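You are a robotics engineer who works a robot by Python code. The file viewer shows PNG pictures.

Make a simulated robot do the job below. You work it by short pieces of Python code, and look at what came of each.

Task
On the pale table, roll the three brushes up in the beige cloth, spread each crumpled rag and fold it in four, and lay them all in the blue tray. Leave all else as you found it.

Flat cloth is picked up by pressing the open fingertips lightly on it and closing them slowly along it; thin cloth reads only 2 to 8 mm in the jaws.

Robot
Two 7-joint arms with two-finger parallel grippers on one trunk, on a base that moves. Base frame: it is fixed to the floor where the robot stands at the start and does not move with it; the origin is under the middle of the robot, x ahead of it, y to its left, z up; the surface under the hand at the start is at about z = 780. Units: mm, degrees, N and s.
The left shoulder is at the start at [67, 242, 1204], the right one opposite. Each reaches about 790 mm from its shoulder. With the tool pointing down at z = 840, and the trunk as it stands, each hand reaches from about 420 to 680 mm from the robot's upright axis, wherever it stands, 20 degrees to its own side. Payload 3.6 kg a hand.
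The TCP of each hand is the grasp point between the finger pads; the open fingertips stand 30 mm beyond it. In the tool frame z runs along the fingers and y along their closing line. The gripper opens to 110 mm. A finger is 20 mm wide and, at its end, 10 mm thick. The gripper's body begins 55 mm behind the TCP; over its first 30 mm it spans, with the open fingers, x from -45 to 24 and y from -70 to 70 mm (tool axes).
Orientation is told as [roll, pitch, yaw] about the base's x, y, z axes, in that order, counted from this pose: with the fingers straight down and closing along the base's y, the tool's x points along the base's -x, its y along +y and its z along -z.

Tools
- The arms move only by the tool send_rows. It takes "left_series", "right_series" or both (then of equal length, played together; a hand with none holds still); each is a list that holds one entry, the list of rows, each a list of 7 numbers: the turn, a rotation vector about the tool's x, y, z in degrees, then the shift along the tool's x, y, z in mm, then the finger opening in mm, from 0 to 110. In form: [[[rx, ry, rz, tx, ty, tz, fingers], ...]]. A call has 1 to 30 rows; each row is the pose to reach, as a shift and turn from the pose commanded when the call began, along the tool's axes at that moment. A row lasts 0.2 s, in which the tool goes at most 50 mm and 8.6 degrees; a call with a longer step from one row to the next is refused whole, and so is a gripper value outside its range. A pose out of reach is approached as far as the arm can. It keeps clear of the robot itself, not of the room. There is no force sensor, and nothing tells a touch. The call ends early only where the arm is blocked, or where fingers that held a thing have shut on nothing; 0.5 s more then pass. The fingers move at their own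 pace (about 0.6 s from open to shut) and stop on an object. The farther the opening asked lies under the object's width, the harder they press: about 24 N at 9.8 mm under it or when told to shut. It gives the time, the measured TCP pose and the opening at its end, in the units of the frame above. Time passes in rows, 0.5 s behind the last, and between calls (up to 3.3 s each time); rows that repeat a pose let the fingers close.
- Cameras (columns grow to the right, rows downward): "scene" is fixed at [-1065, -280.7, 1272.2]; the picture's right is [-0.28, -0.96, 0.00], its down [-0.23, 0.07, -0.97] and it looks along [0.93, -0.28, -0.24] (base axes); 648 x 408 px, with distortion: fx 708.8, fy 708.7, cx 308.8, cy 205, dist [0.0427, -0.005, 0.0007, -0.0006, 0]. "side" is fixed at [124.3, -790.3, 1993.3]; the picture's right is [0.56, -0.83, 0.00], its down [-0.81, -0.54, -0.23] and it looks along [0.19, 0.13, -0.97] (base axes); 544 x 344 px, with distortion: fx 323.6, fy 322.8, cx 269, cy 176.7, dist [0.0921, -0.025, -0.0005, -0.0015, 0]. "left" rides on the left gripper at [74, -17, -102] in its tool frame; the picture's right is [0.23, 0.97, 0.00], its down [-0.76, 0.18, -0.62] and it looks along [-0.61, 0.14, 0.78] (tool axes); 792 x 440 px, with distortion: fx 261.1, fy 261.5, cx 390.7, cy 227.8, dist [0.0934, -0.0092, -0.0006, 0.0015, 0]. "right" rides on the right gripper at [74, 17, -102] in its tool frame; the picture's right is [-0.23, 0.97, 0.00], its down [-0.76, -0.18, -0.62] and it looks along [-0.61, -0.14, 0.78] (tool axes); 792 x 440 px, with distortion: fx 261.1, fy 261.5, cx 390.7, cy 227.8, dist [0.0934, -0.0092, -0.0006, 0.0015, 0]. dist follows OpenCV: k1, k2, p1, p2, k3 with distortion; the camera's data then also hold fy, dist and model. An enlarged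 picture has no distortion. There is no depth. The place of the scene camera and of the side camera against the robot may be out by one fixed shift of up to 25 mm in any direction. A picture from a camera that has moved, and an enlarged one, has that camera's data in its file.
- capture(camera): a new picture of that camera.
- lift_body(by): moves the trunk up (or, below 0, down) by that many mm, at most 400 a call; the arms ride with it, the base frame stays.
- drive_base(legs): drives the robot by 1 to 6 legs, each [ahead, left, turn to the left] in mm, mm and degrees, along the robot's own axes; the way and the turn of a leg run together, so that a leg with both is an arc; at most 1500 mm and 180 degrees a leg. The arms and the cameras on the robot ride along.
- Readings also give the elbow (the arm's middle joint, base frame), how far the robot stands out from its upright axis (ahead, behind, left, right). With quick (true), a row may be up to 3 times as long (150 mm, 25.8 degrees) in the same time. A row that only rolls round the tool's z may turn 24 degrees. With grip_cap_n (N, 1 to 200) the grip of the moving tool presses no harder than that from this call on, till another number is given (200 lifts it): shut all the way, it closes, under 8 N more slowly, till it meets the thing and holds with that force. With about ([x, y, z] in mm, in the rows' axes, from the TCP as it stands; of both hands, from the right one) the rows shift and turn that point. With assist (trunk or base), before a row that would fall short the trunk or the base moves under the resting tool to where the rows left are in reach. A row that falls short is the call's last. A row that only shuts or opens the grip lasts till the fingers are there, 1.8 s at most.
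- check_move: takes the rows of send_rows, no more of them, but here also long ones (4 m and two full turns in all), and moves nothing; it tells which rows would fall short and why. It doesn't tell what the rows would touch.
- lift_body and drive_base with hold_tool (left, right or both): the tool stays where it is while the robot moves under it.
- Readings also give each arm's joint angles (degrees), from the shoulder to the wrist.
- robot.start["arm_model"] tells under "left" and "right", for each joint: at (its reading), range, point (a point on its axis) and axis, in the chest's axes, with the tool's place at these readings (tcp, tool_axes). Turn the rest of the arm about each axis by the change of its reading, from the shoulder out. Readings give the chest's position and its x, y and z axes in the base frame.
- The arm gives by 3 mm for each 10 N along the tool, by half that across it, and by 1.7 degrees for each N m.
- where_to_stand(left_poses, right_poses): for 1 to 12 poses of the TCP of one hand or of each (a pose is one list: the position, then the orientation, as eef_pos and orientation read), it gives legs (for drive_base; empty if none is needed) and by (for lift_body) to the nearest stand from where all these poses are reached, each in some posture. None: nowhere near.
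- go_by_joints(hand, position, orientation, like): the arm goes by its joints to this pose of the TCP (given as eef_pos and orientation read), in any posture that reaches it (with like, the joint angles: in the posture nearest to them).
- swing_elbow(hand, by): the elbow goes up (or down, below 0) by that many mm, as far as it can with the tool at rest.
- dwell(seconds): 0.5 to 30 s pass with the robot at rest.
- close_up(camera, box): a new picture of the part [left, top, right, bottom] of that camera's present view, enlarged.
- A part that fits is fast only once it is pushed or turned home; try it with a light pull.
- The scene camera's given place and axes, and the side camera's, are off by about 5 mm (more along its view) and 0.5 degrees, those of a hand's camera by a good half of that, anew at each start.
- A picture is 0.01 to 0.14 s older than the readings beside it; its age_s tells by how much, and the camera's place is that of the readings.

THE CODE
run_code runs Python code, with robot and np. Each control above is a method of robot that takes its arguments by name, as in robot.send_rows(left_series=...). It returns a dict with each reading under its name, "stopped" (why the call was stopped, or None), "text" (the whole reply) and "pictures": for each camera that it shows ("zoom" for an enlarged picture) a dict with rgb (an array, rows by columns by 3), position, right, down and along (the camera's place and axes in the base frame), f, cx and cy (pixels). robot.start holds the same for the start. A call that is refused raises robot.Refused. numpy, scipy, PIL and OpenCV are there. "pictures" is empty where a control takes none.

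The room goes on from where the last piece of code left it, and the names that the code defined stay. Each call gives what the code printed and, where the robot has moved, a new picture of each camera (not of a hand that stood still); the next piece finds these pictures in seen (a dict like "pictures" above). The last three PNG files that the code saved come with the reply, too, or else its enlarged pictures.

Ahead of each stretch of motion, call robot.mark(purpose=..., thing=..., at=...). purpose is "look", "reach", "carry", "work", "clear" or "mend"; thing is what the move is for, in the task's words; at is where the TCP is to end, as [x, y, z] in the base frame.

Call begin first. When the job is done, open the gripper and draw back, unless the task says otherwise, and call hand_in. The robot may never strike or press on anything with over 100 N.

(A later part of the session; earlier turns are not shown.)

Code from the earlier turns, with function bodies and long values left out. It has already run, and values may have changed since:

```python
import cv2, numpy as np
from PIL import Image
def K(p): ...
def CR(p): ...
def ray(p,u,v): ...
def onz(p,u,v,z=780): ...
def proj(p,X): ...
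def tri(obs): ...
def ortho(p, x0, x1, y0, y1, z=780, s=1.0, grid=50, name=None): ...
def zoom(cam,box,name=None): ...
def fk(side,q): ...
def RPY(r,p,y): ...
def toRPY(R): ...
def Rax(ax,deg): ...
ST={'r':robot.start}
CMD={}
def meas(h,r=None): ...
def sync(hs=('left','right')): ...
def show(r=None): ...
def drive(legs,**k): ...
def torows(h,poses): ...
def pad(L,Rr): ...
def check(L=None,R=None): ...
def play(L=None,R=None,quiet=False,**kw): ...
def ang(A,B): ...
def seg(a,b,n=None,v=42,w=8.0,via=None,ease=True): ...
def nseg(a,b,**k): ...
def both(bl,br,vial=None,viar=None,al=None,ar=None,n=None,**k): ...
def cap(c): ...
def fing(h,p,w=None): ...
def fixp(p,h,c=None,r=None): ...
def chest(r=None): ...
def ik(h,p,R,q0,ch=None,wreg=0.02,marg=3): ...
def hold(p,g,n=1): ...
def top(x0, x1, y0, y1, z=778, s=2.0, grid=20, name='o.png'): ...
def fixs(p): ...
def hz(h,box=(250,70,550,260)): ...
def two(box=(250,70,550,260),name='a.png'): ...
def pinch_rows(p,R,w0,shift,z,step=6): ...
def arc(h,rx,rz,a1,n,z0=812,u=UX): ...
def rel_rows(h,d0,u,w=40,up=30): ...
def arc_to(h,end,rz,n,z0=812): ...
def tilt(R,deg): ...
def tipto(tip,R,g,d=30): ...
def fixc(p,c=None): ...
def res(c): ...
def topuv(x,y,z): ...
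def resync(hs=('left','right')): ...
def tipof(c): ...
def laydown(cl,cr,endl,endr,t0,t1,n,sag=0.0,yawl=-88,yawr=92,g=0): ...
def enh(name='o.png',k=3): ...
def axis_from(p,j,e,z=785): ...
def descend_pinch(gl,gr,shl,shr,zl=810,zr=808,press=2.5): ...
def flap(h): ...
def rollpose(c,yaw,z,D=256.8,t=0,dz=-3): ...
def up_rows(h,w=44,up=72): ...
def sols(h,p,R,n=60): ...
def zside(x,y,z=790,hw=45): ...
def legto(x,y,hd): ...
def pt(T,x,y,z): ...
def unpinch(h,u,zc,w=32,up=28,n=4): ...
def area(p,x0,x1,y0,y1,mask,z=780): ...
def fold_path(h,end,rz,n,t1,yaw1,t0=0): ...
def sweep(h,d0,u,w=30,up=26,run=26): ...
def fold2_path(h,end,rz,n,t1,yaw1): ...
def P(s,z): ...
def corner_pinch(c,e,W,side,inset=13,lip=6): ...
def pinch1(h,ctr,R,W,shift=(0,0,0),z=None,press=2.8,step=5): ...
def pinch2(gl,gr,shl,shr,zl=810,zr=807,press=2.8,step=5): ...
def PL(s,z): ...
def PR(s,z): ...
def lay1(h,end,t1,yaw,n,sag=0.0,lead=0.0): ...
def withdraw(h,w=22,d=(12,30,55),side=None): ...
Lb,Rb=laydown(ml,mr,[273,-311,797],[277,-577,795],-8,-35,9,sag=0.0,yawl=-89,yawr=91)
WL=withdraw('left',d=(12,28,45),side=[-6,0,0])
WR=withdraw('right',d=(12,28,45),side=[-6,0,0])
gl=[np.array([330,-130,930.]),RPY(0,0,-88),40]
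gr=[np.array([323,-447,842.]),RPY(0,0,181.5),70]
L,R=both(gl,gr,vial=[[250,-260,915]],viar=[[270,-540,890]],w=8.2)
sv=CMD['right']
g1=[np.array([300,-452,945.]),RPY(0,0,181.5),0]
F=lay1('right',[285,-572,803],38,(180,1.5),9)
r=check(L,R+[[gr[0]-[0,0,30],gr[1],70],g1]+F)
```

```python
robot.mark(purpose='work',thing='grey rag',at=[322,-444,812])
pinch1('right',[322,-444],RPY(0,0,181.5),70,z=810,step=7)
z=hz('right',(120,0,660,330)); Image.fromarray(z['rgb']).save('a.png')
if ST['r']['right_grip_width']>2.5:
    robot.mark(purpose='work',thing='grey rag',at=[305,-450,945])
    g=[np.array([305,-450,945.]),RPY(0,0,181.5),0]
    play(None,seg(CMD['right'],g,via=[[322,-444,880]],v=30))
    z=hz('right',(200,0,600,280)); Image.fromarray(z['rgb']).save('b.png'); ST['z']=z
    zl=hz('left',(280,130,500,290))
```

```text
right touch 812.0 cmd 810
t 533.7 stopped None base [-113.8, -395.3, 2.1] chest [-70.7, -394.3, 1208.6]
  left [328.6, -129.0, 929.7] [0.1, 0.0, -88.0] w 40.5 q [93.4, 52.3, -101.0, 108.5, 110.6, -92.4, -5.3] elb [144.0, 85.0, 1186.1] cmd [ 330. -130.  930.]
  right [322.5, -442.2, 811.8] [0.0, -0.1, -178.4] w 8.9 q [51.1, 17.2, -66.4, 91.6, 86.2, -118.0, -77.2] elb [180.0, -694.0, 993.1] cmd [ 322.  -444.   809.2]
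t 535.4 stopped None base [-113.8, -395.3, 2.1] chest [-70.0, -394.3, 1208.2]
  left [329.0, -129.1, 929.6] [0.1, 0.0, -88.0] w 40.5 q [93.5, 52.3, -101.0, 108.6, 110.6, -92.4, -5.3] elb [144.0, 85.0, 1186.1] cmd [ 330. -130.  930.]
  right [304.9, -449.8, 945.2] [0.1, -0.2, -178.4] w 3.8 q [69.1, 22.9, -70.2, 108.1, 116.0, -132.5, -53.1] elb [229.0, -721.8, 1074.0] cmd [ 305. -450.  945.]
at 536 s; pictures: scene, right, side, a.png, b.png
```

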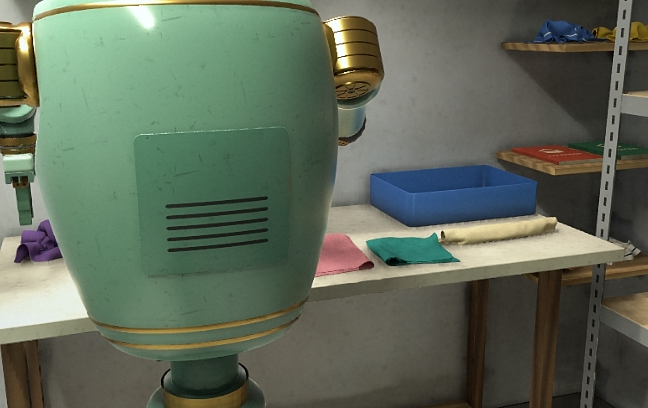

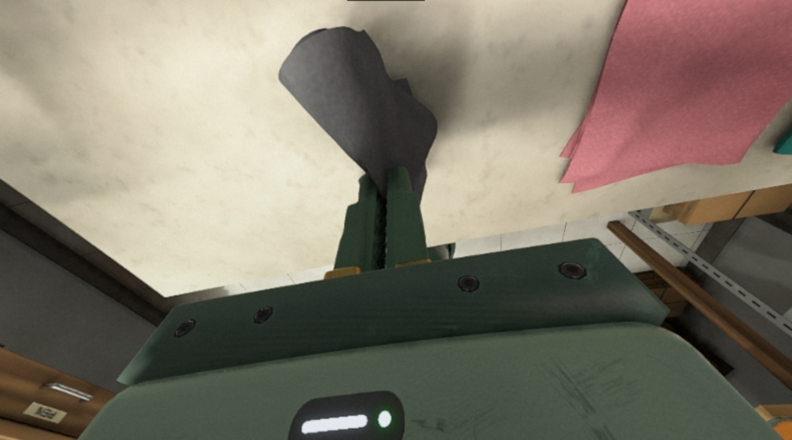

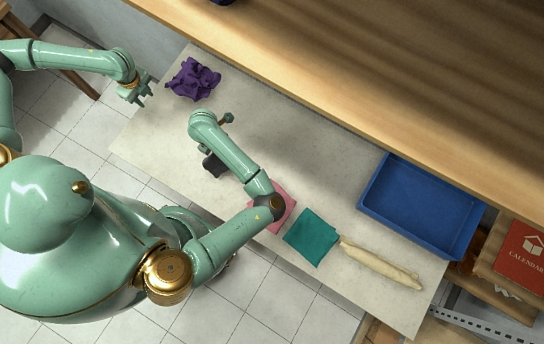

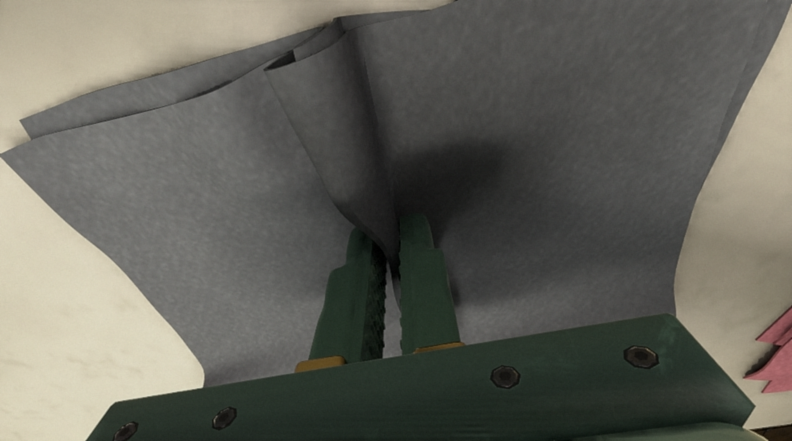

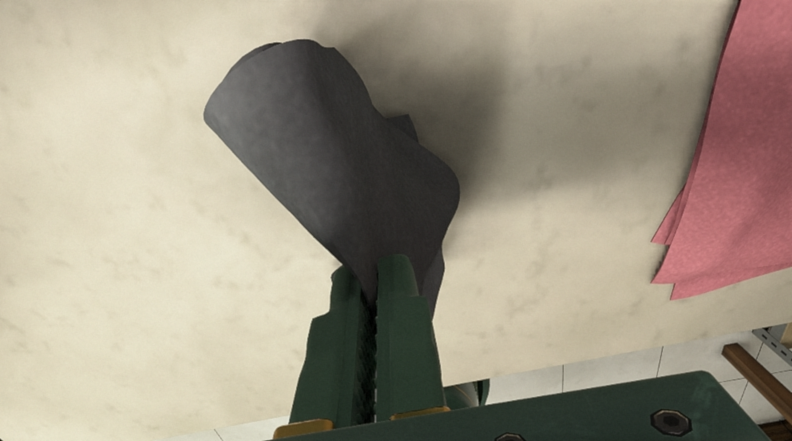

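```python
p=zside(300,-450,z=860,hw=38); ortho(p,200,420,-560,-340,z=860,s=4,grid=20,name='o.png')
Image.fromarray(np.clip(p['rgb'].astype(float)*1.5,0,255).astype(np.uint8)).resize((1088,688),Image.BICUBIC).save('a.png')
```

```text
at 537 s; pictures: o.png, a.png
```

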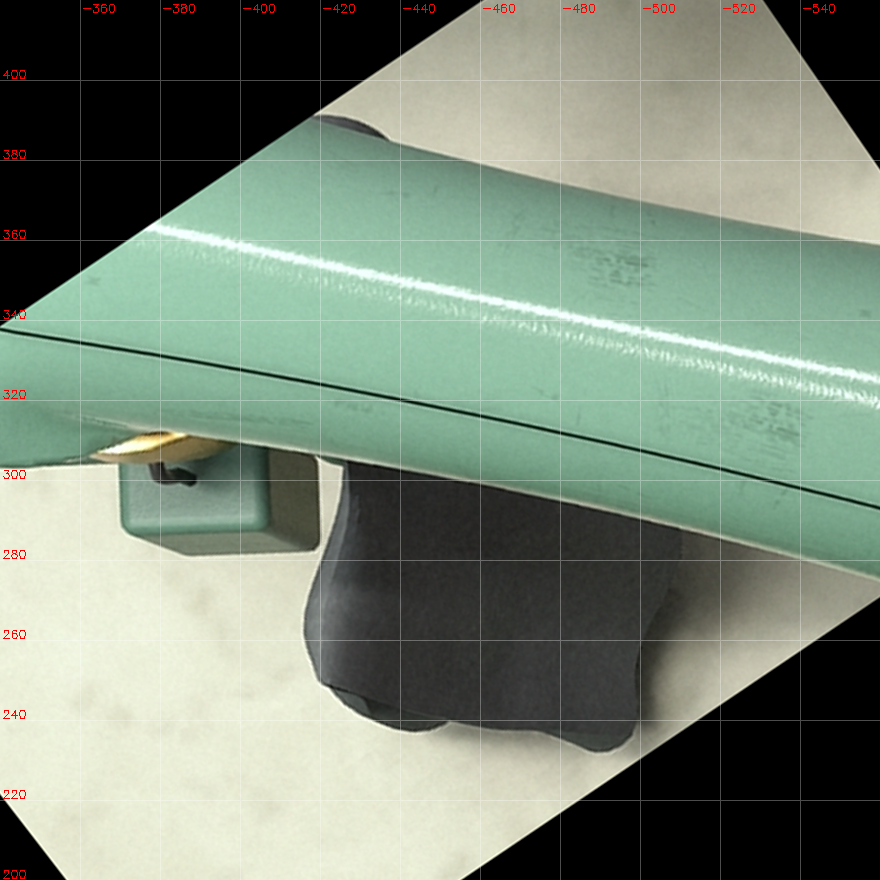

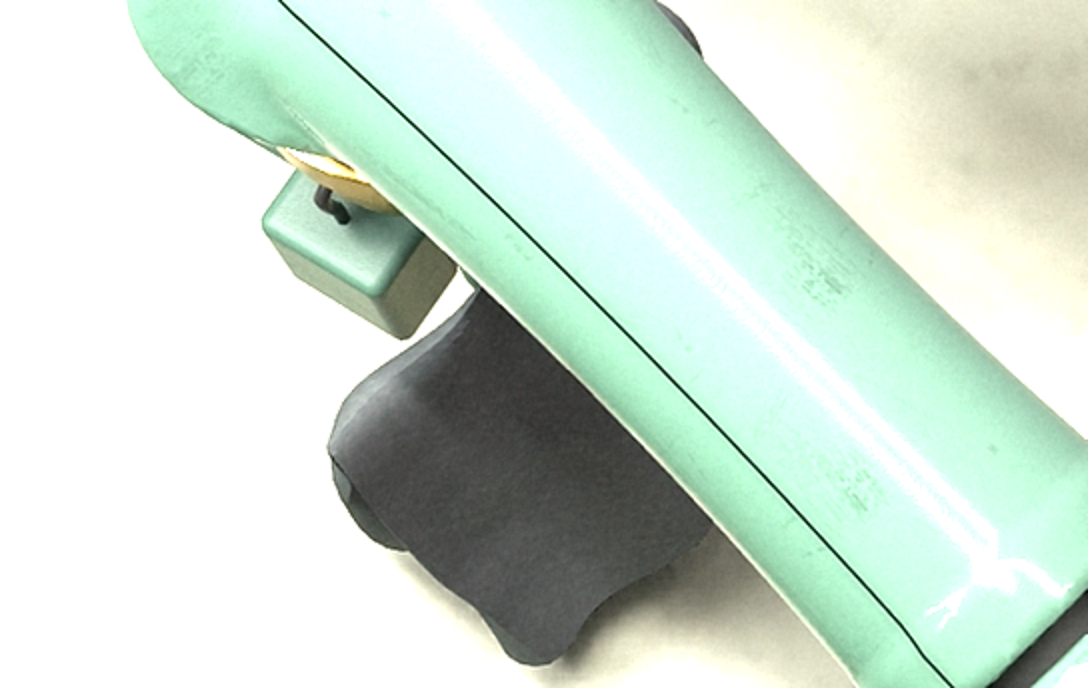

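```python
F=lay1('right',[292,-574,802],40,(180,1.5),9)
r=check(None,F)
if 'every row' in r['text']:
    robot.mark(purpose='work',thing='grey rag',at=[292,-593,825])
    play(None,F)
    z=hz('right',(200,0,600,280)); Image.fromarray(z['rgb']).save('a.png'); ST['z']=z
    top(170,420,-670,-400,z=790,s=3,grid=50)
```

```text
every row is in reach
t 539.1 stopped None base [-113.8, -395.3, 2.1] chest [-70.0, -394.4, 1208.5]
  left [329.1, -129.1, 929.5] [0.1, 0.0, -88.0] w 40.5 q [93.5, 52.3, -101.0, 108.6, 110.6, -92.4, -5.3] elb [144.0, 85.0, 1186.1] cmd [ 330. -130.  930.]
  right [292.1, -592.8, 824.9] [-39.8, 0.1, -178.6] w 3.8 q [17.7, 43.7, -25.3, 103.4, 105.6, -88.3, -130.4] elb [33.1, -839.1, 981.1] cmd [ 292.5 -593.3  825. ]
at 539 s; pictures: scene, right, side, a.png, o.png
```

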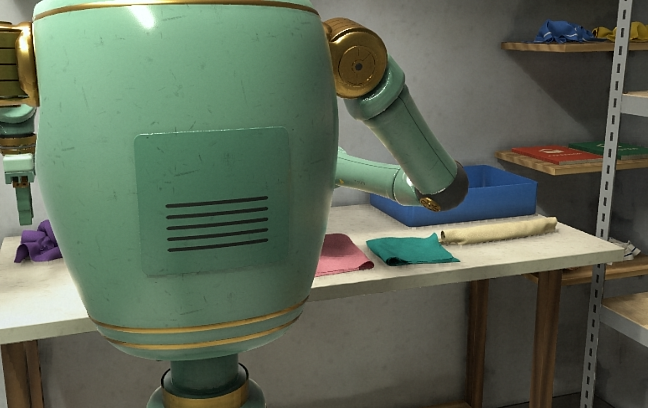

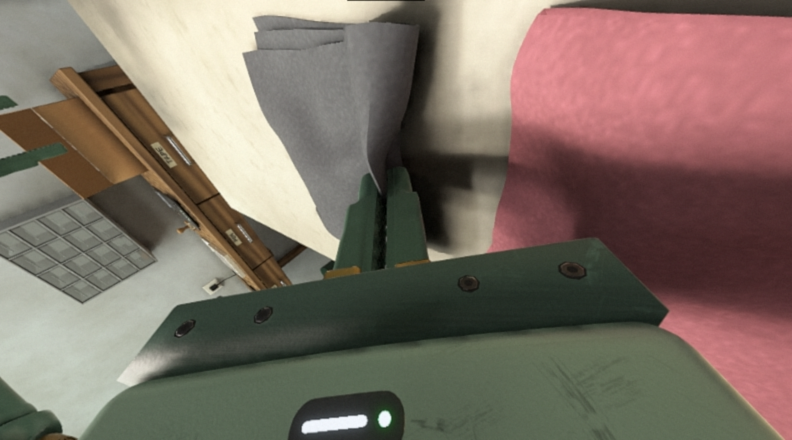

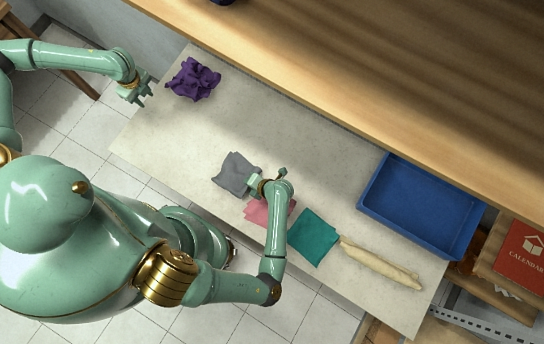

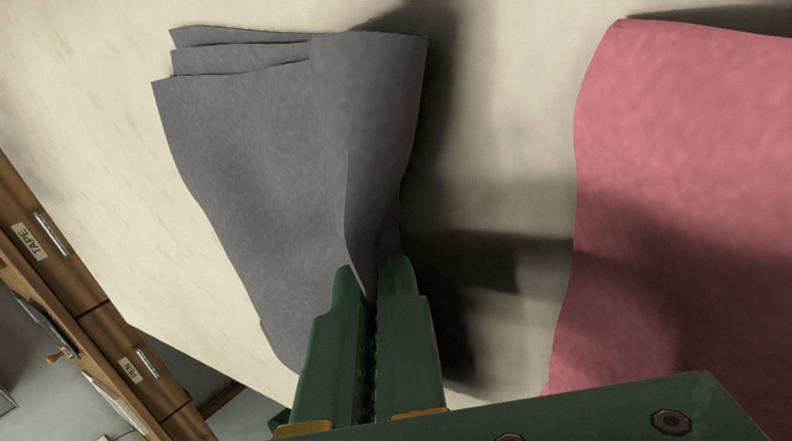

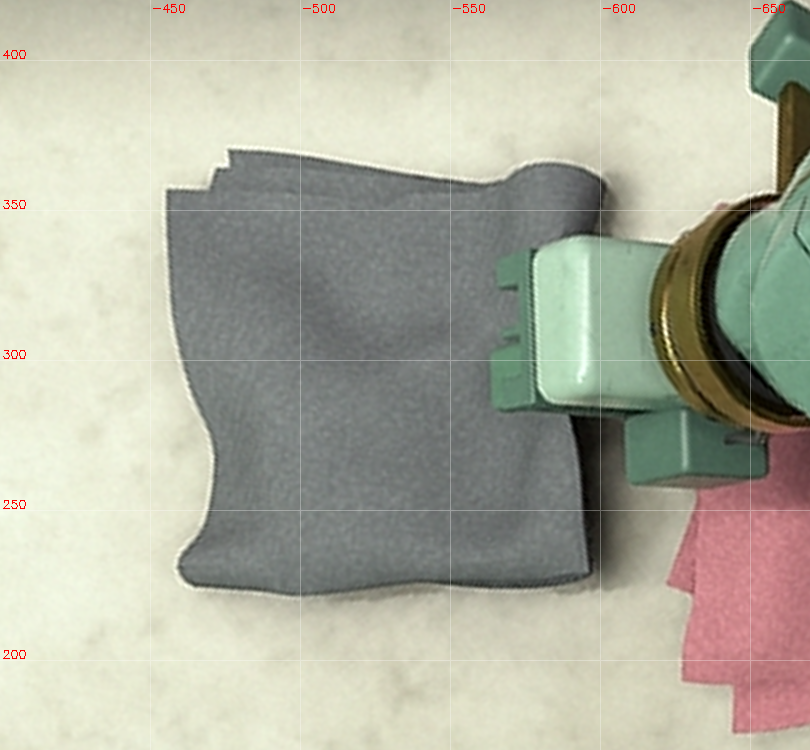

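```python
robot.mark(purpose='clear',thing='grey rag',at=[292,-640,866])
play(None,withdraw('right',side=[0,-10,-3]),quiet=True)
top(170,420,-670,-400,z=790,s=3,grid=50,name='b.png')
robot.mark(purpose='reach',thing='purple rag',at=[425,-90,870])
drive([legto(-112,-250,2.2)]); resync(['left','right'])
gl=[np.array([415,-70,880.]),RPY(0,0,-88),40]; gr=[np.array([440,-250,872.]),RPY(0,0,100),36]
L,R=both(gl,gr,viar=[[380,-380,915]],w=8.2)
r=check(L,R)
if 'every row' in r['text']:
    play(L,R)
    a,b=two((280,90,560,290))
```

```text
t 547.2 stopped None base [-115.1, -253.6, 2.4] chest [-69.1, -249.1, 1208.5]
  left [330.7, 16.6, 929.5] [0.1, -0.1, -88.0] w 40.5 q [93.5, 52.3, -101.0, 108.5, 110.6, -92.4, -5.3] elb [146.2, 229.1, 1185.9] cmd [330.7  16.6 929.5]
  right [294.8, -492.3, 864.6] [-39.7, 0.0, -178.6] w 21.6 q [17.8, 52.0, -21.4, 105.6, 115.1, -90.6, -130.7] elb [31.1, -726.9, 1014.0] cmd [ 294.8 -492.3  864.6]
every row is in reach
t 550.0 stopped None base [-115.1, -254.1, 2.4] chest [-68.8, -250.3, 1209.2]
  left [415.1, -71.3, 880.0] [0.1, 0.0, -88.1] w 40.5 q [86.7, 28.7, -98.9, 80.4, 109.0, -89.0, -10.6] elb [217.9, 127.0, 1149.9] cmd [415. -70. 880.]
  right [439.6, -251.4, 872.2] [0.1, 0.0, 99.8] w 35.6 q [66.5, -0.3, -59.9, 56.7, 86.8, -116.1, -12.3] elb [233.0, -454.1, 1059.1] cmd [ 440. -250.  872.]
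at 550 s; pictures: scene, right, left, side, b.png, a.png
```

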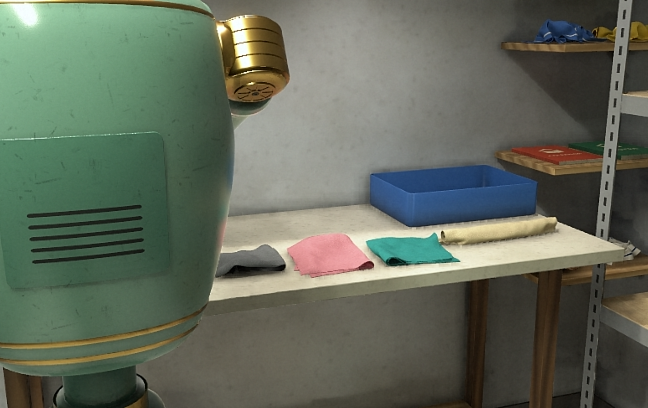

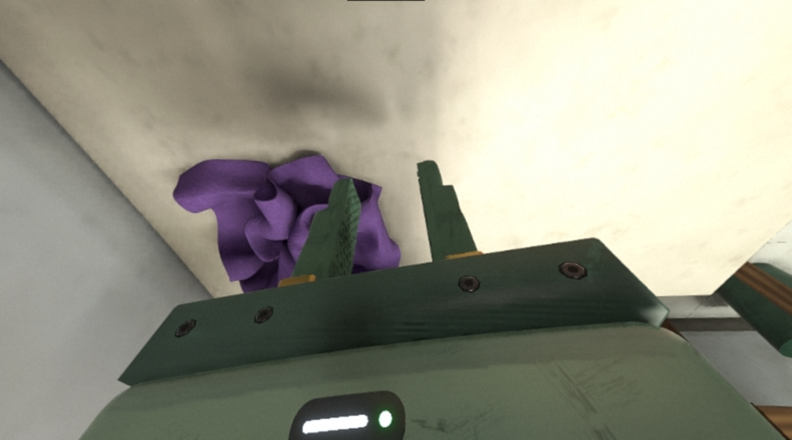

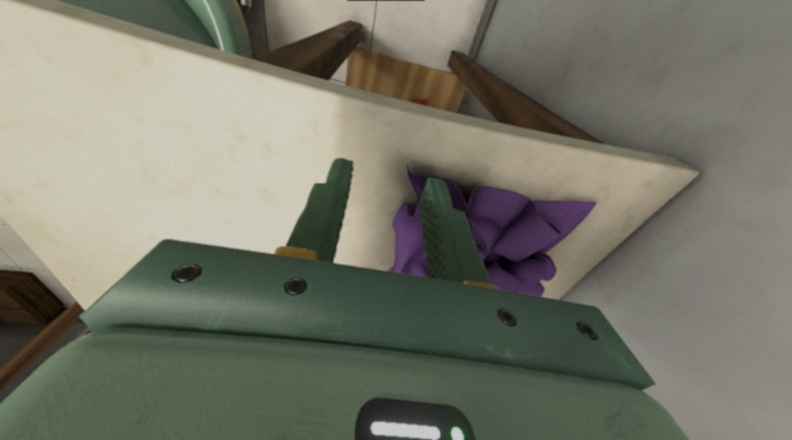

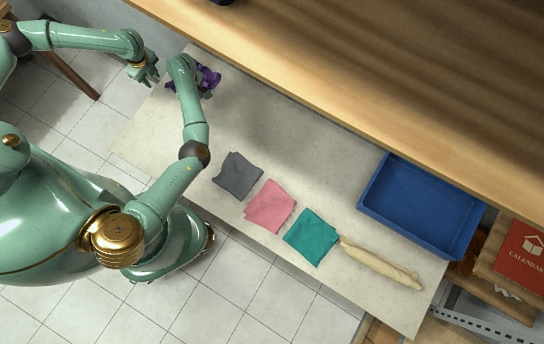

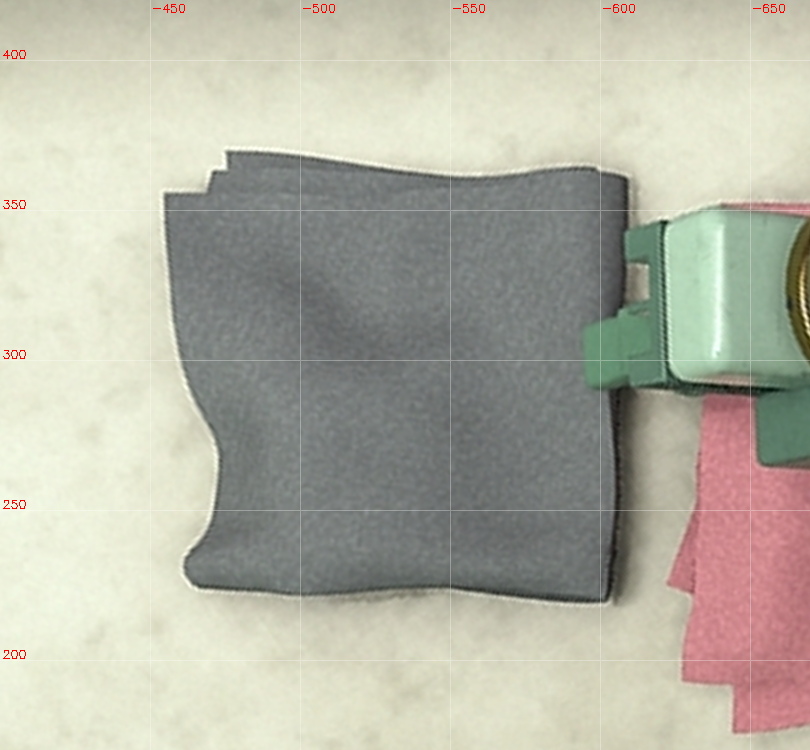

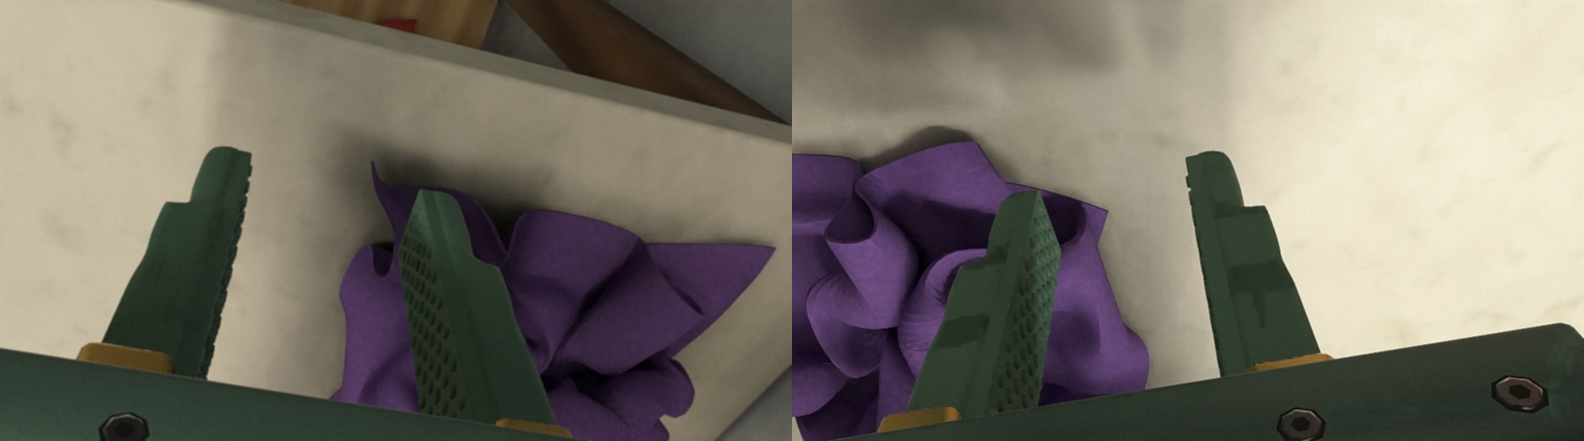

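```python
a,b=ST['zl'],ST['zr']; P_=ST['pu']; s2=ST['s2']
for q in[(445,-81),(425,-87),(432,-100),(440,-103)]:
    print(q,tri([(a,372,161),pt(P_,*q,785)]))
for uv in[(125,213),(160,140),(190,197),(140,165)]:
    for q in[(445,-81),(425,-87),(432,-100),(440,-103)]:
        X,e_=tri([(s2,*uv),pt(P_,*q,785)])
        if e_[0]<5: print(uv,q,X.round(0),e_)
print('NR',tri([(b,1108-792,211),pt(P_,442.5,-224,785)]),tri([(b,1085-792,204),pt(P_,451,-226,785)]))
za=hz('left',(380,150,490,240)); zb=hz('right',(310,150,420,240))
Image.fromarray(np.clip(np.hstack([za['rgb'],zb['rgb']]).astype(float)*1.4,0,255).astype(np.uint8)).save('a.png'); ST['za'],ST['zb']=za,zb
s=fixc(zoom('scene',[0,210,125,310])) if False else None
Image.fromarray(np.clip(s2['rgb'][80:260,100:330].astype(float)*1.4,0,255).astype(np.uint8)).resize((920,720),Image.BICUBIC).save('b.png')
```

```text
(445, -81) (array([439.00779945, -83.43069543, 788.7355119 ]), [4.9, 4.9])
(425, -87) (array([430.60654008, -84.82995139, 781.99139435]), [4.7, 4.7])
(432, -100) (array([436.89586202, -90.84259105, 769.50015156]), [0.8, 0.8])
(440, -103) (array([441.49748026, -92.62223   , 766.94922703]), [3.2, 3.2])
(125, 213) (445, -81) [445. -81. 784.] [0.7, 0.7]
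(125, 213) (425, -87) [425. -86. 789.] [2.3, 2.3]
(160, 140) (445, -81) [ 435. -103.  823.] [0.4, 0.4]
(160, 140) (425, -87) [ 415. -108.  827.] [3.3, 3.3]
(190, 197) (432, -100) [ 428. -111.  796.] [4.1, 4.1]
(190, 197) (440, -103) [ 437. -111.  793.] [3.1, 3.1]
(140, 165) (445, -81) [439. -93. 809.] [1.7, 1.7]
(140, 165) (425, -87) [419. -98. 813.] [4.6, 4.6]
NR (array([ 446.06963712, -217.20092592,  777.57157608]), [3.1, 3.1]) (array([ 454.8931999 , -218.87309363,  775.52048904]), [2.5, 2.5])
at 550 s; pictures: a.png, b.png
```

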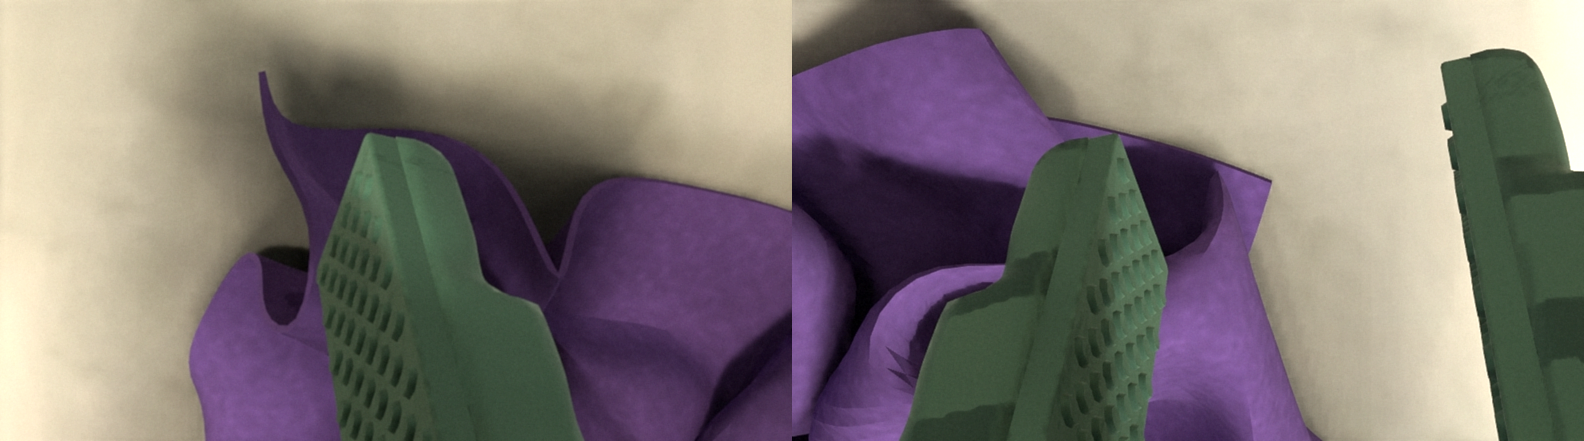

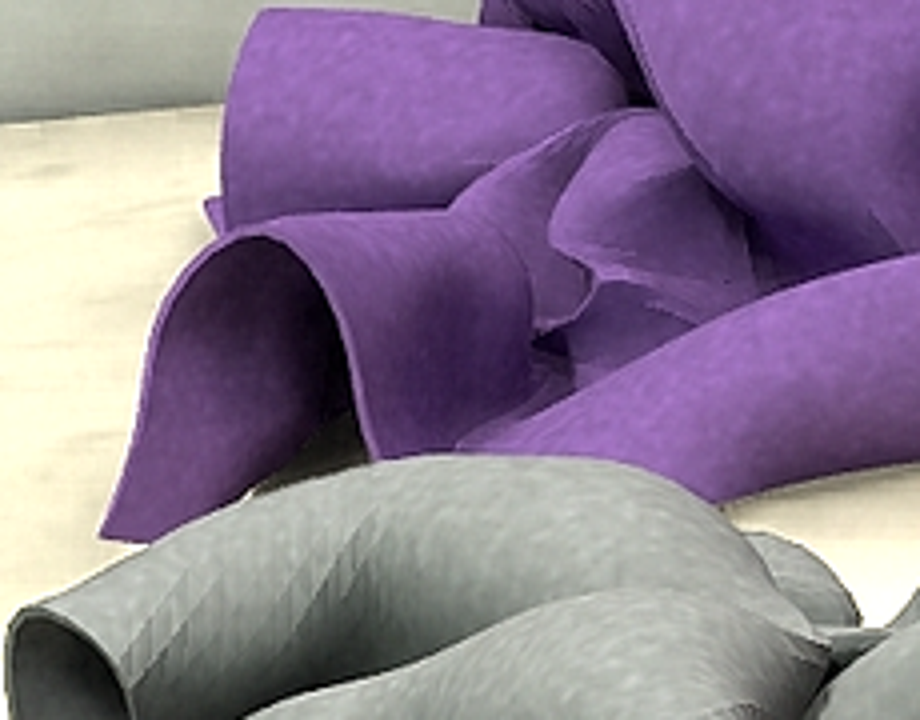

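```python
Rt=tilt(RPY(0,0,-182),-52)
g=tipto([408,-88,806],Rt,26)
L=seg(CMD['left'],g,via=[[380,-80,870]],w=8.2)
gi=tipto([449,-88,790],Rt,26)
r=check(L+[gi],None)
if 'every row' in r['text']:
    robot.mark(purpose='reach',thing='purple rag',at=[float(x) for x in g[0]])
    play(L,None)
    z=hz('left',(300,70,480,230)); Image.fromarray(np.clip(z['rgb']*1.3,0,255).astype(np.uint8)).save('a.png'); ST['zl']=z
```

```text
every row is in reach
t 553.1 stopped None base [-115.1, -254.1, 2.4] chest [-68.2, -250.0, 1207.6]
  left [384.8, -90.0, 824.9] [-4.8, 52.0, 175.7] w 27.3 q [82.1, 29.7, -124.6, 107.3, 27.3, -83.9, -41.1] elb [205.0, 136.1, 1114.1] cmd [384.4 -88.7 824.5]
  right [439.6, -250.9, 872.2] [0.0, -0.1, 100.0] w 35.6 q [66.5, 0.0, -59.8, 57.4, 87.1, -116.5, -11.9] elb [234.0, -456.0, 1056.8] cmd [ 440. -250.  872.]
at 553 s; pictures: scene, left, side, a.png
```

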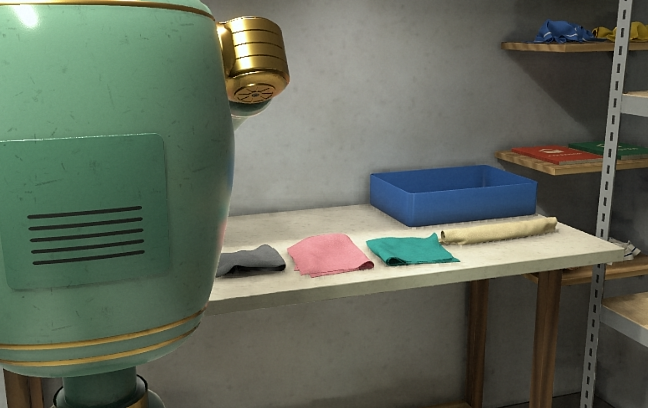

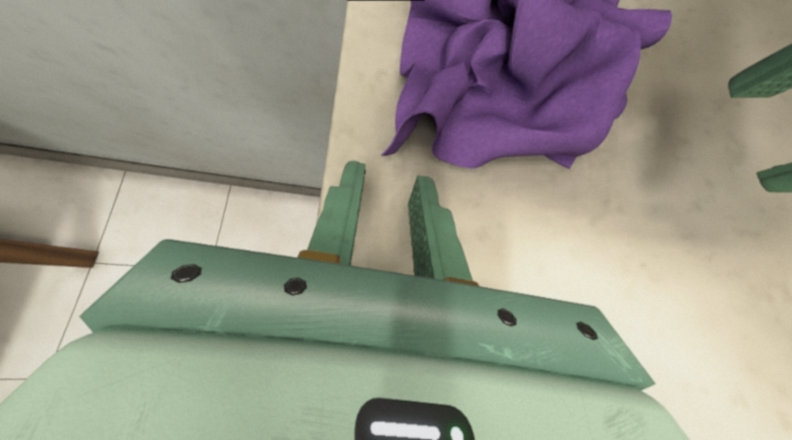

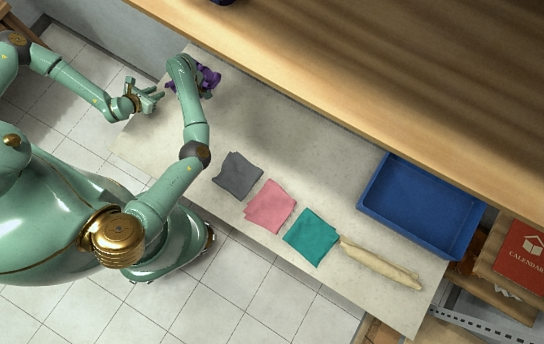

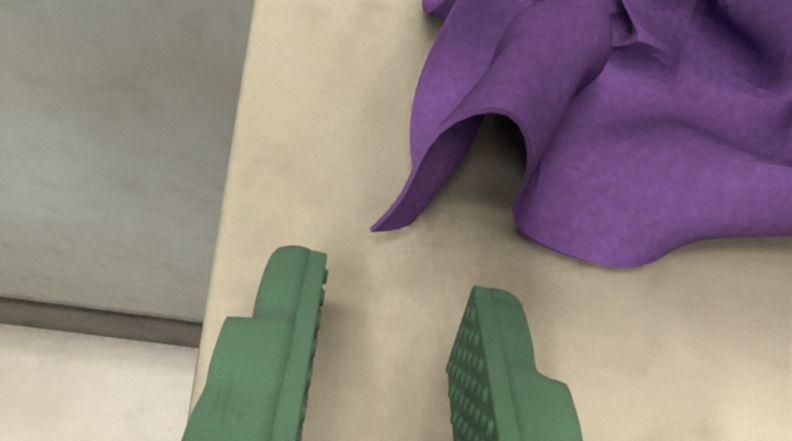

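```python
show()
a=cap('left');b=cap('right')
Image.fromarray(np.vstack([a['rgb'],b['rgb']])).save('a.png')
top(120,680,-480,-20,s=2,name='o.png')
hz('left');
Image.fromarray(ST['zl']['rgb']).save('b.png')
```

```text
t 553.1 stopped None base [-115.1, -254.1, 2.4] chest [-68.2, -250.0, 1207.6]
  left [384.8, -90.0, 824.9] [-4.8, 52.0, 175.7] w 27.3 q [82.1, 29.7, -124.6, 107.3, 27.3, -83.9, -41.1] elb [205.0, 136.1, 1114.1] cmd [384.4 -88.7 824.5]
  right [439.6, -250.9, 872.2] [0.0, -0.1, 100.0] w 35.6 q [66.5, 0.0, -59.8, 57.4, 87.1, -116.5, -11.9] elb [234.0, -456.0, 1056.8] cmd [ 440. -250.  872.]
at 553 s; pictures: a.png, o.png, b.png
```

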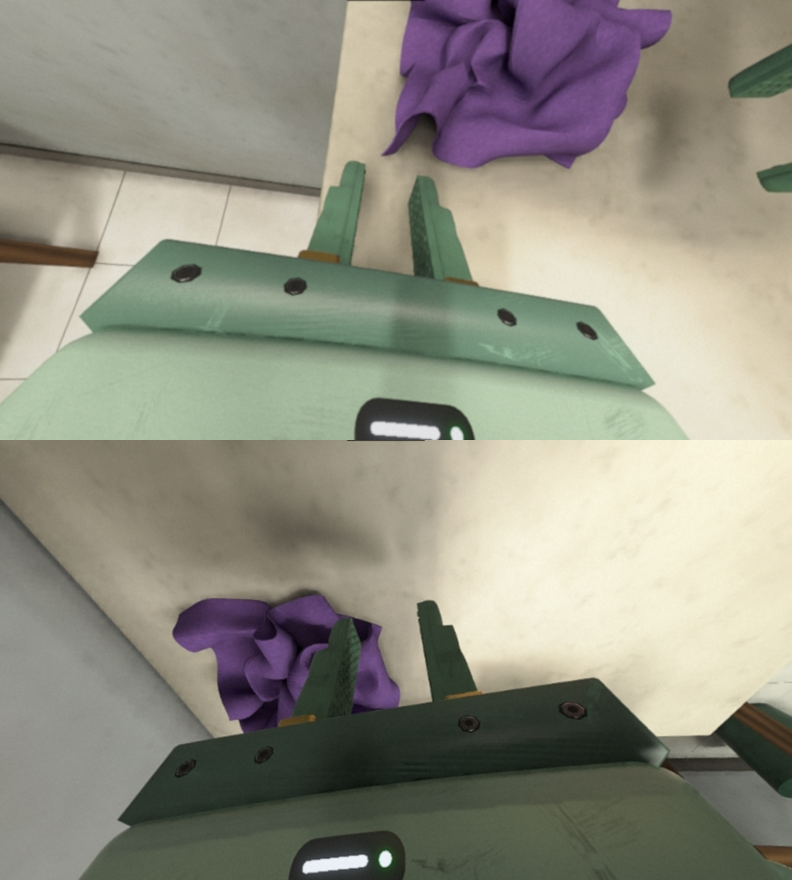

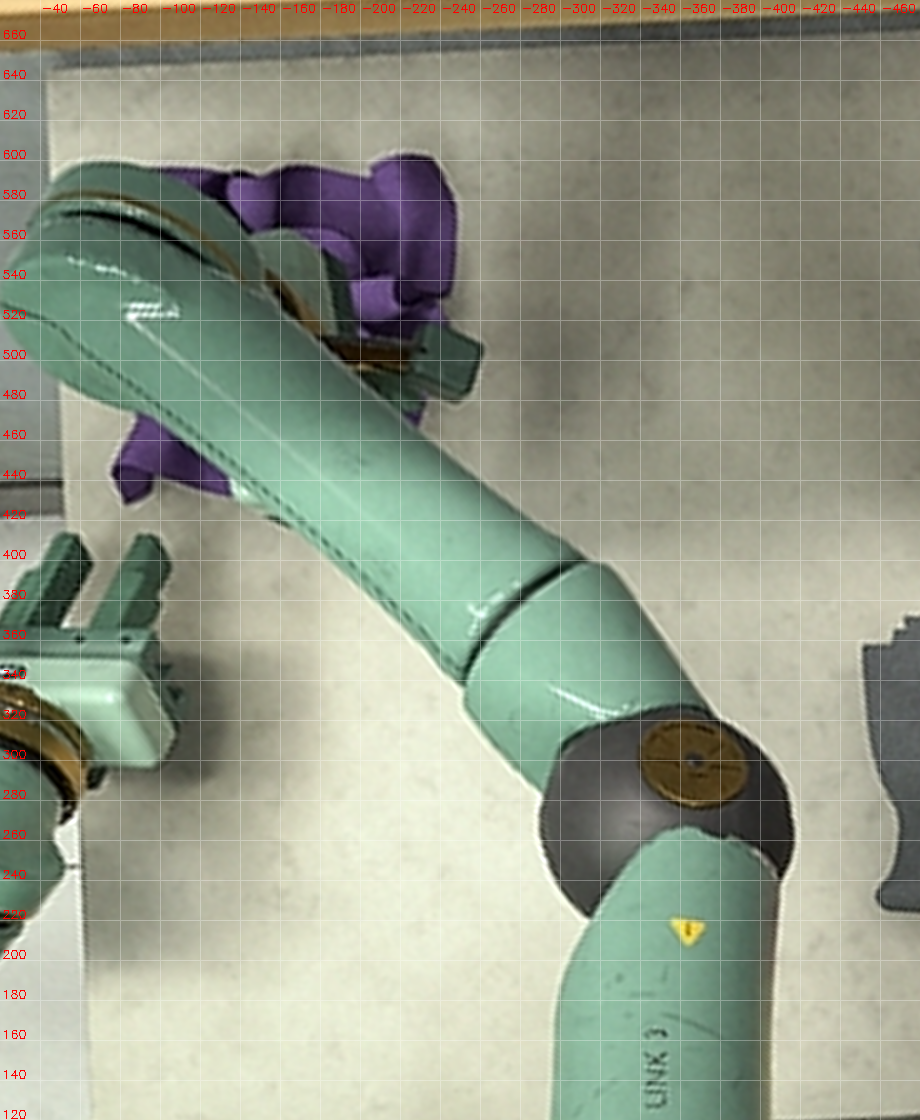

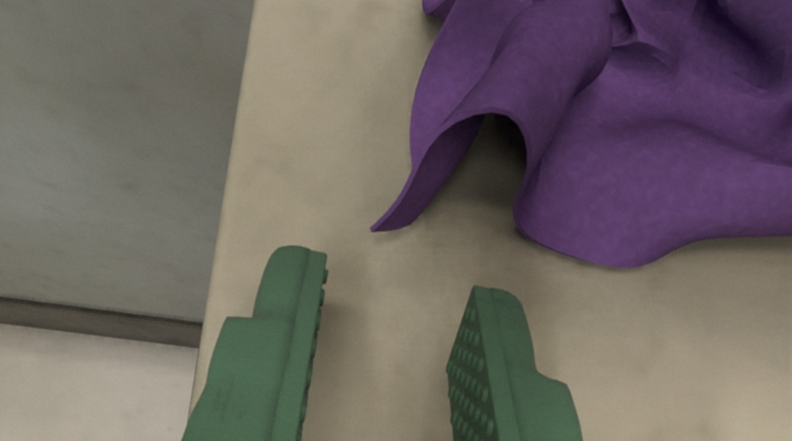

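```python
robot.mark(purpose='reach',thing='purple rag',at=gi[0].round().tolist())
print(gi[0],tipof(gi))
play(seg(CMD['left'],gi,n=3),None)
z=hz('left');ST['zl']=z;Image.fromarray(z['rgb']).save('a.png')
T=zside(450,-95,800,30);Image.fromarray(T['rgb']).save('b.png')
```

```text
[425.37134246 -88.74256048 808.46984426] [449. -88. 790.]
t 554.2 stopped None base [-115.1, -254.1, 2.4] chest [-69.2, -250.2, 1207.7]
  left [424.3, -90.2, 809.8] [-4.6, 52.0, 175.9] w 27.3 q [81.9, 26.3, -124.6, 96.7, 25.7, -74.1, -44.6] elb [213.0, 118.9, 1111.8] cmd [425.4 -88.7 808.5]
  right [439.0, -251.2, 872.4] [-0.1, -0.1, 100.0] w 35.6 q [66.5, 0.0, -59.8, 57.4, 87.0, -116.4, -12.0] elb [232.9, -456.0, 1058.1] cmd [ 440. -250.  872.]
at 554 s; pictures: scene, left, side, a.png, b.png
```

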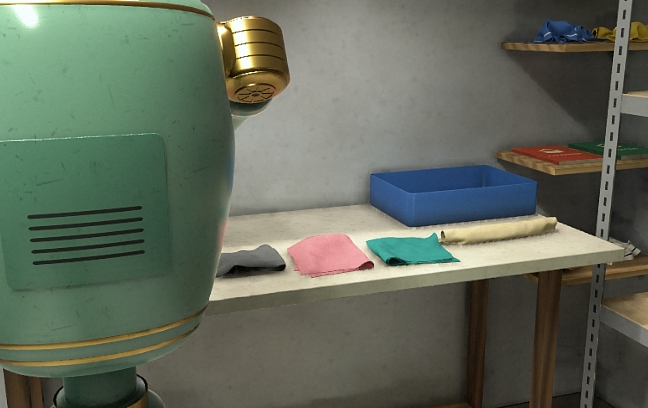

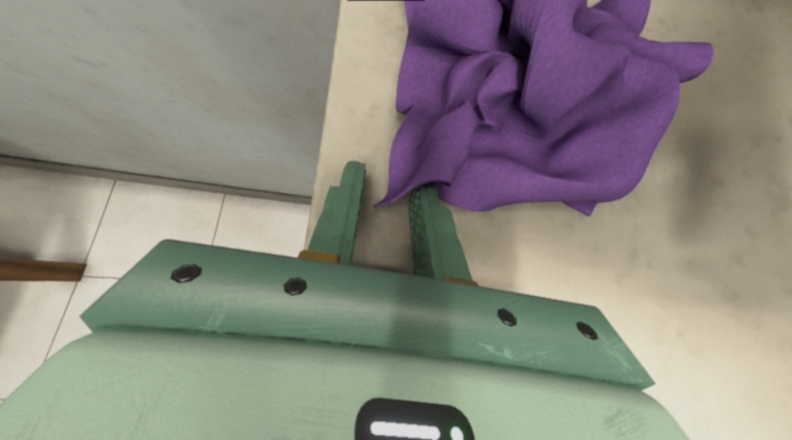

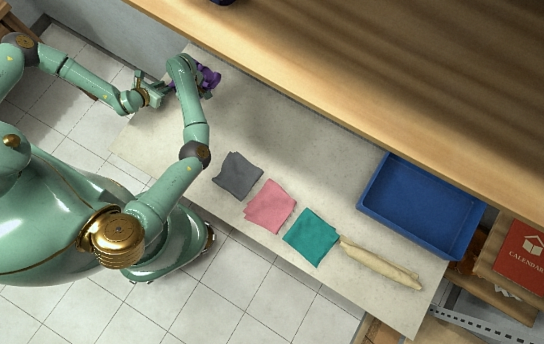

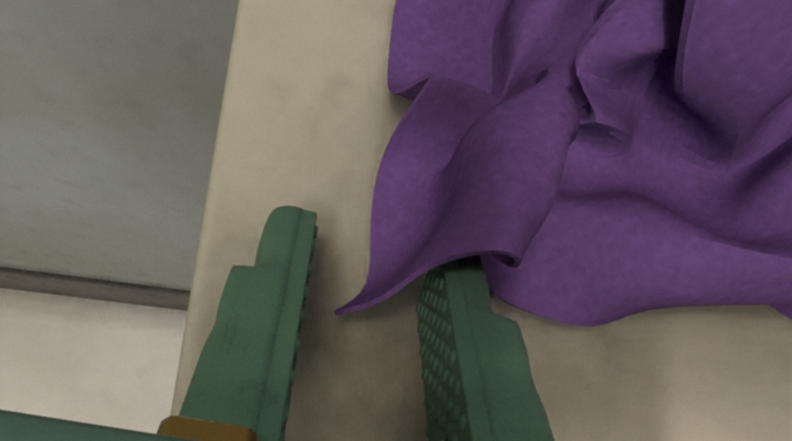

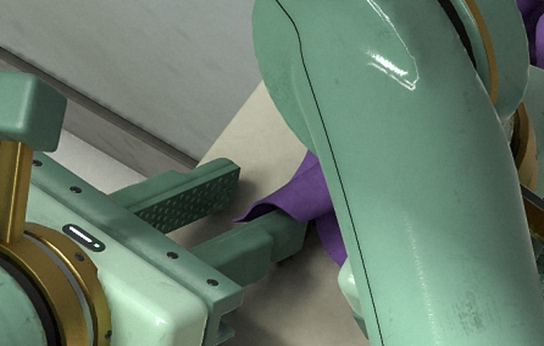

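```python
robot.mark(purpose='reach',thing='purple rag',at=gi[0].round().tolist())
p=gi[0]+[2,2,0]
play([[gi[0]+[1,1,0],Rt,13],[p,Rt,0],[p,Rt,0]],None)
print([j['range'] for j in robot.start['arm_model']['left']['joints']] if 'joints' in robot.start['arm_model']['left'] else robot.start['arm_model']['left'])
for yw in (-182,-220,-250,-272):
    g=tipto([440,-100,950],tilt(RPY(0,0,yw),-20),0)
    print(yw); check(seg(CMD['left'],g),None)
z=hz('left');Image.fromarray(z['rgb']).save('a.png')
```

```text
t 554.8 stopped None base [-115.0, -254.1, 2.4] chest [-68.7, -250.3, 1207.6]
  left [426.4, -88.5, 809.1] [-4.4, 52.0, 176.0] w 1.9 q [82.1, 26.5, -124.8, 96.4, 25.2, -73.2, -44.9] elb [213.0, 120.0, 1113.0] cmd [427.4 -86.7 808.5]
  right [439.4, -251.5, 872.1] [0.0, -0.2, 99.9] w 35.6 q [66.5, 0.0, -59.8, 57.4, 87.1, -116.4, -12.0] elb [233.9, -455.9, 1056.9] cmd [ 440. -250.  872.]
{'at': [106.82, 4.1, -97.24, 107.42, 126.48, -97.63, 132.15], 'range': [[-66.0, 170.0], [-23.0, 147.0], [-147.0, 147.0], [2.0, 144.0], [-164.0, 164.0], [-164.0, 164.0], [-172.0, 172.0]], 'point': [[19.4, 173.9, 0.2], [19.4, 241.9, 0.2], [108.8, 248.6, 27.2], [320.3, 235.4, 87.4], [330.6, 139.8, 77.9], [294.1, -49.3, 42.2], [301.7, -49.1, -12.2]], 'axis': [[0.0, -1.0, 0.0002], [-0.2898, 0.0002, 0.9571], [-0.9546, -0.0715, -0.2891], [0.2789, 0.1255, -0.9521], [0.1863, 0.9655, 0.1818], [-0.7064, 0.5771, 0.4098], [-0.1367, -0.0041, 0.9906]], 'slides': [False, False, False, False, False, False, False], 'tcp': [320.1, -48.5, -146.0], 'tool_axes': [[-0.9906, -0.003, -0.1367], [-0.0035, 1.0, 0.0037], [0.1367, 0.0041, -0.9906]]}
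-182
every row is in reach
-220
every row is in reach
-250
every row is in reach
-272
left hand would fall short: row 13 (row 13: joint 7 at its end (1 is at the shoulder); short by 10.0 mm and 5.0 degrees; another posture of the arm reaches the last pose; with assist the robot looks for a place from which the rows are in reach)
at 555 s; pictures: scene, left, side, a.png
```

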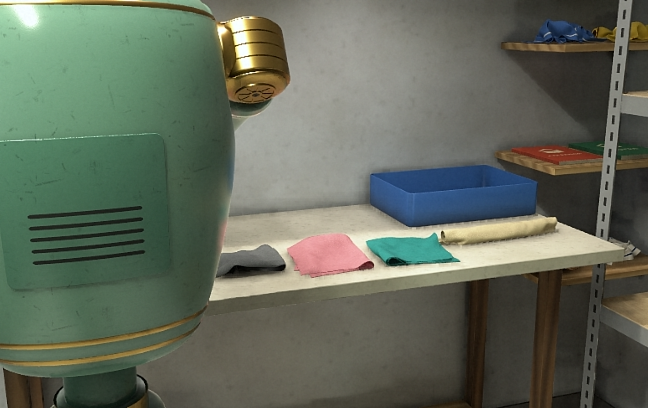

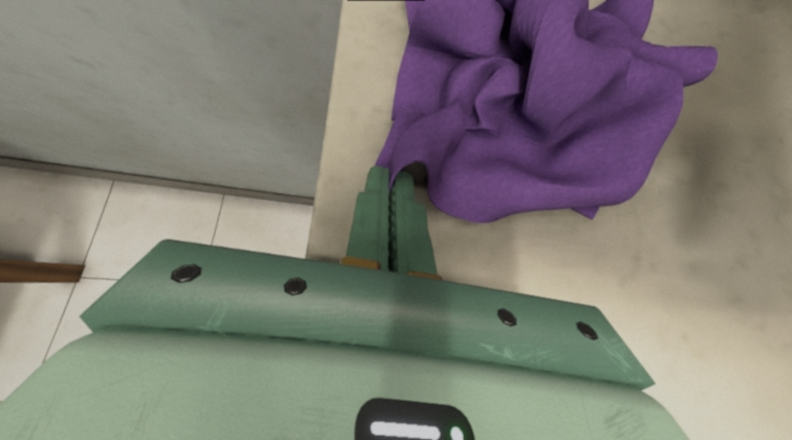

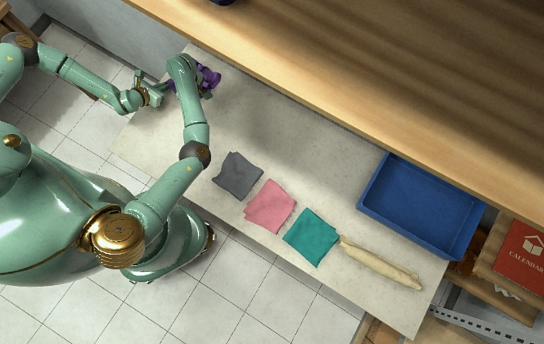

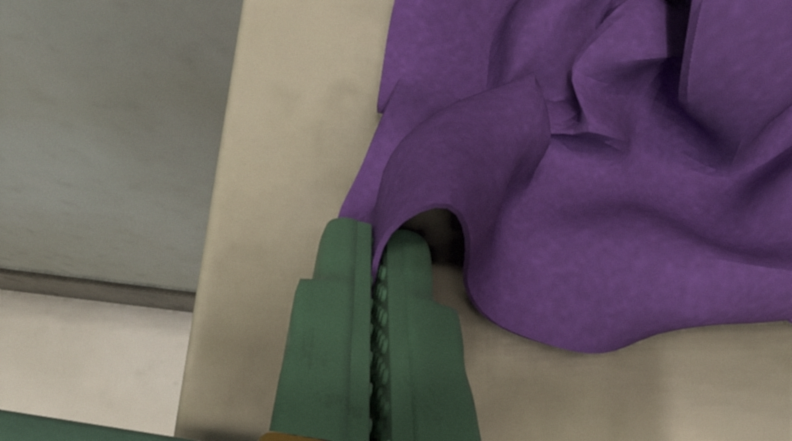

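```python
g=tipto([440,-85,965],tilt(RPY(0,0,-205),-32),0)
robot.mark(purpose='work',thing='purple rag',at=g[0].round().tolist())
L=seg(CMD['left'],g,v=32)
r=check(L,None)
if 'every row' in r['text']:
    play(L,None)
a=cap('left');b=cap('right')
Image.fromarray(np.vstack([a['rgb'],b['rgb']])).save('a.png')
z=hz('right',(200,80,520,300));ST['zr']=z;Image.fromarray(z['rgb']).save('b.png')
```

```text
every row is in reach
t 556.7 stopped None base [-115.1, -254.1, 2.4] chest [-68.6, -249.9, 1208.8]
  left [424.0, -86.3, 990.6] [-15.6, 28.2, 151.1] w 1.9 q [115.9, 31.2, -123.5, 109.7, 80.3, -67.6, -98.1] elb [205.9, 143.0, 1280.2] cmd [424.1 -85.5 990.4]
  right [439.7, -250.9, 872.1] [0.0, -0.1, 100.0] w 35.6 q [66.4, -0.1, -59.9, 57.1, 86.9, -116.2, -12.2] elb [232.9, -455.1, 1058.0] cmd [ 440. -250.  872.]
at 557 s; pictures: scene, left, side, a.png, b.png
```

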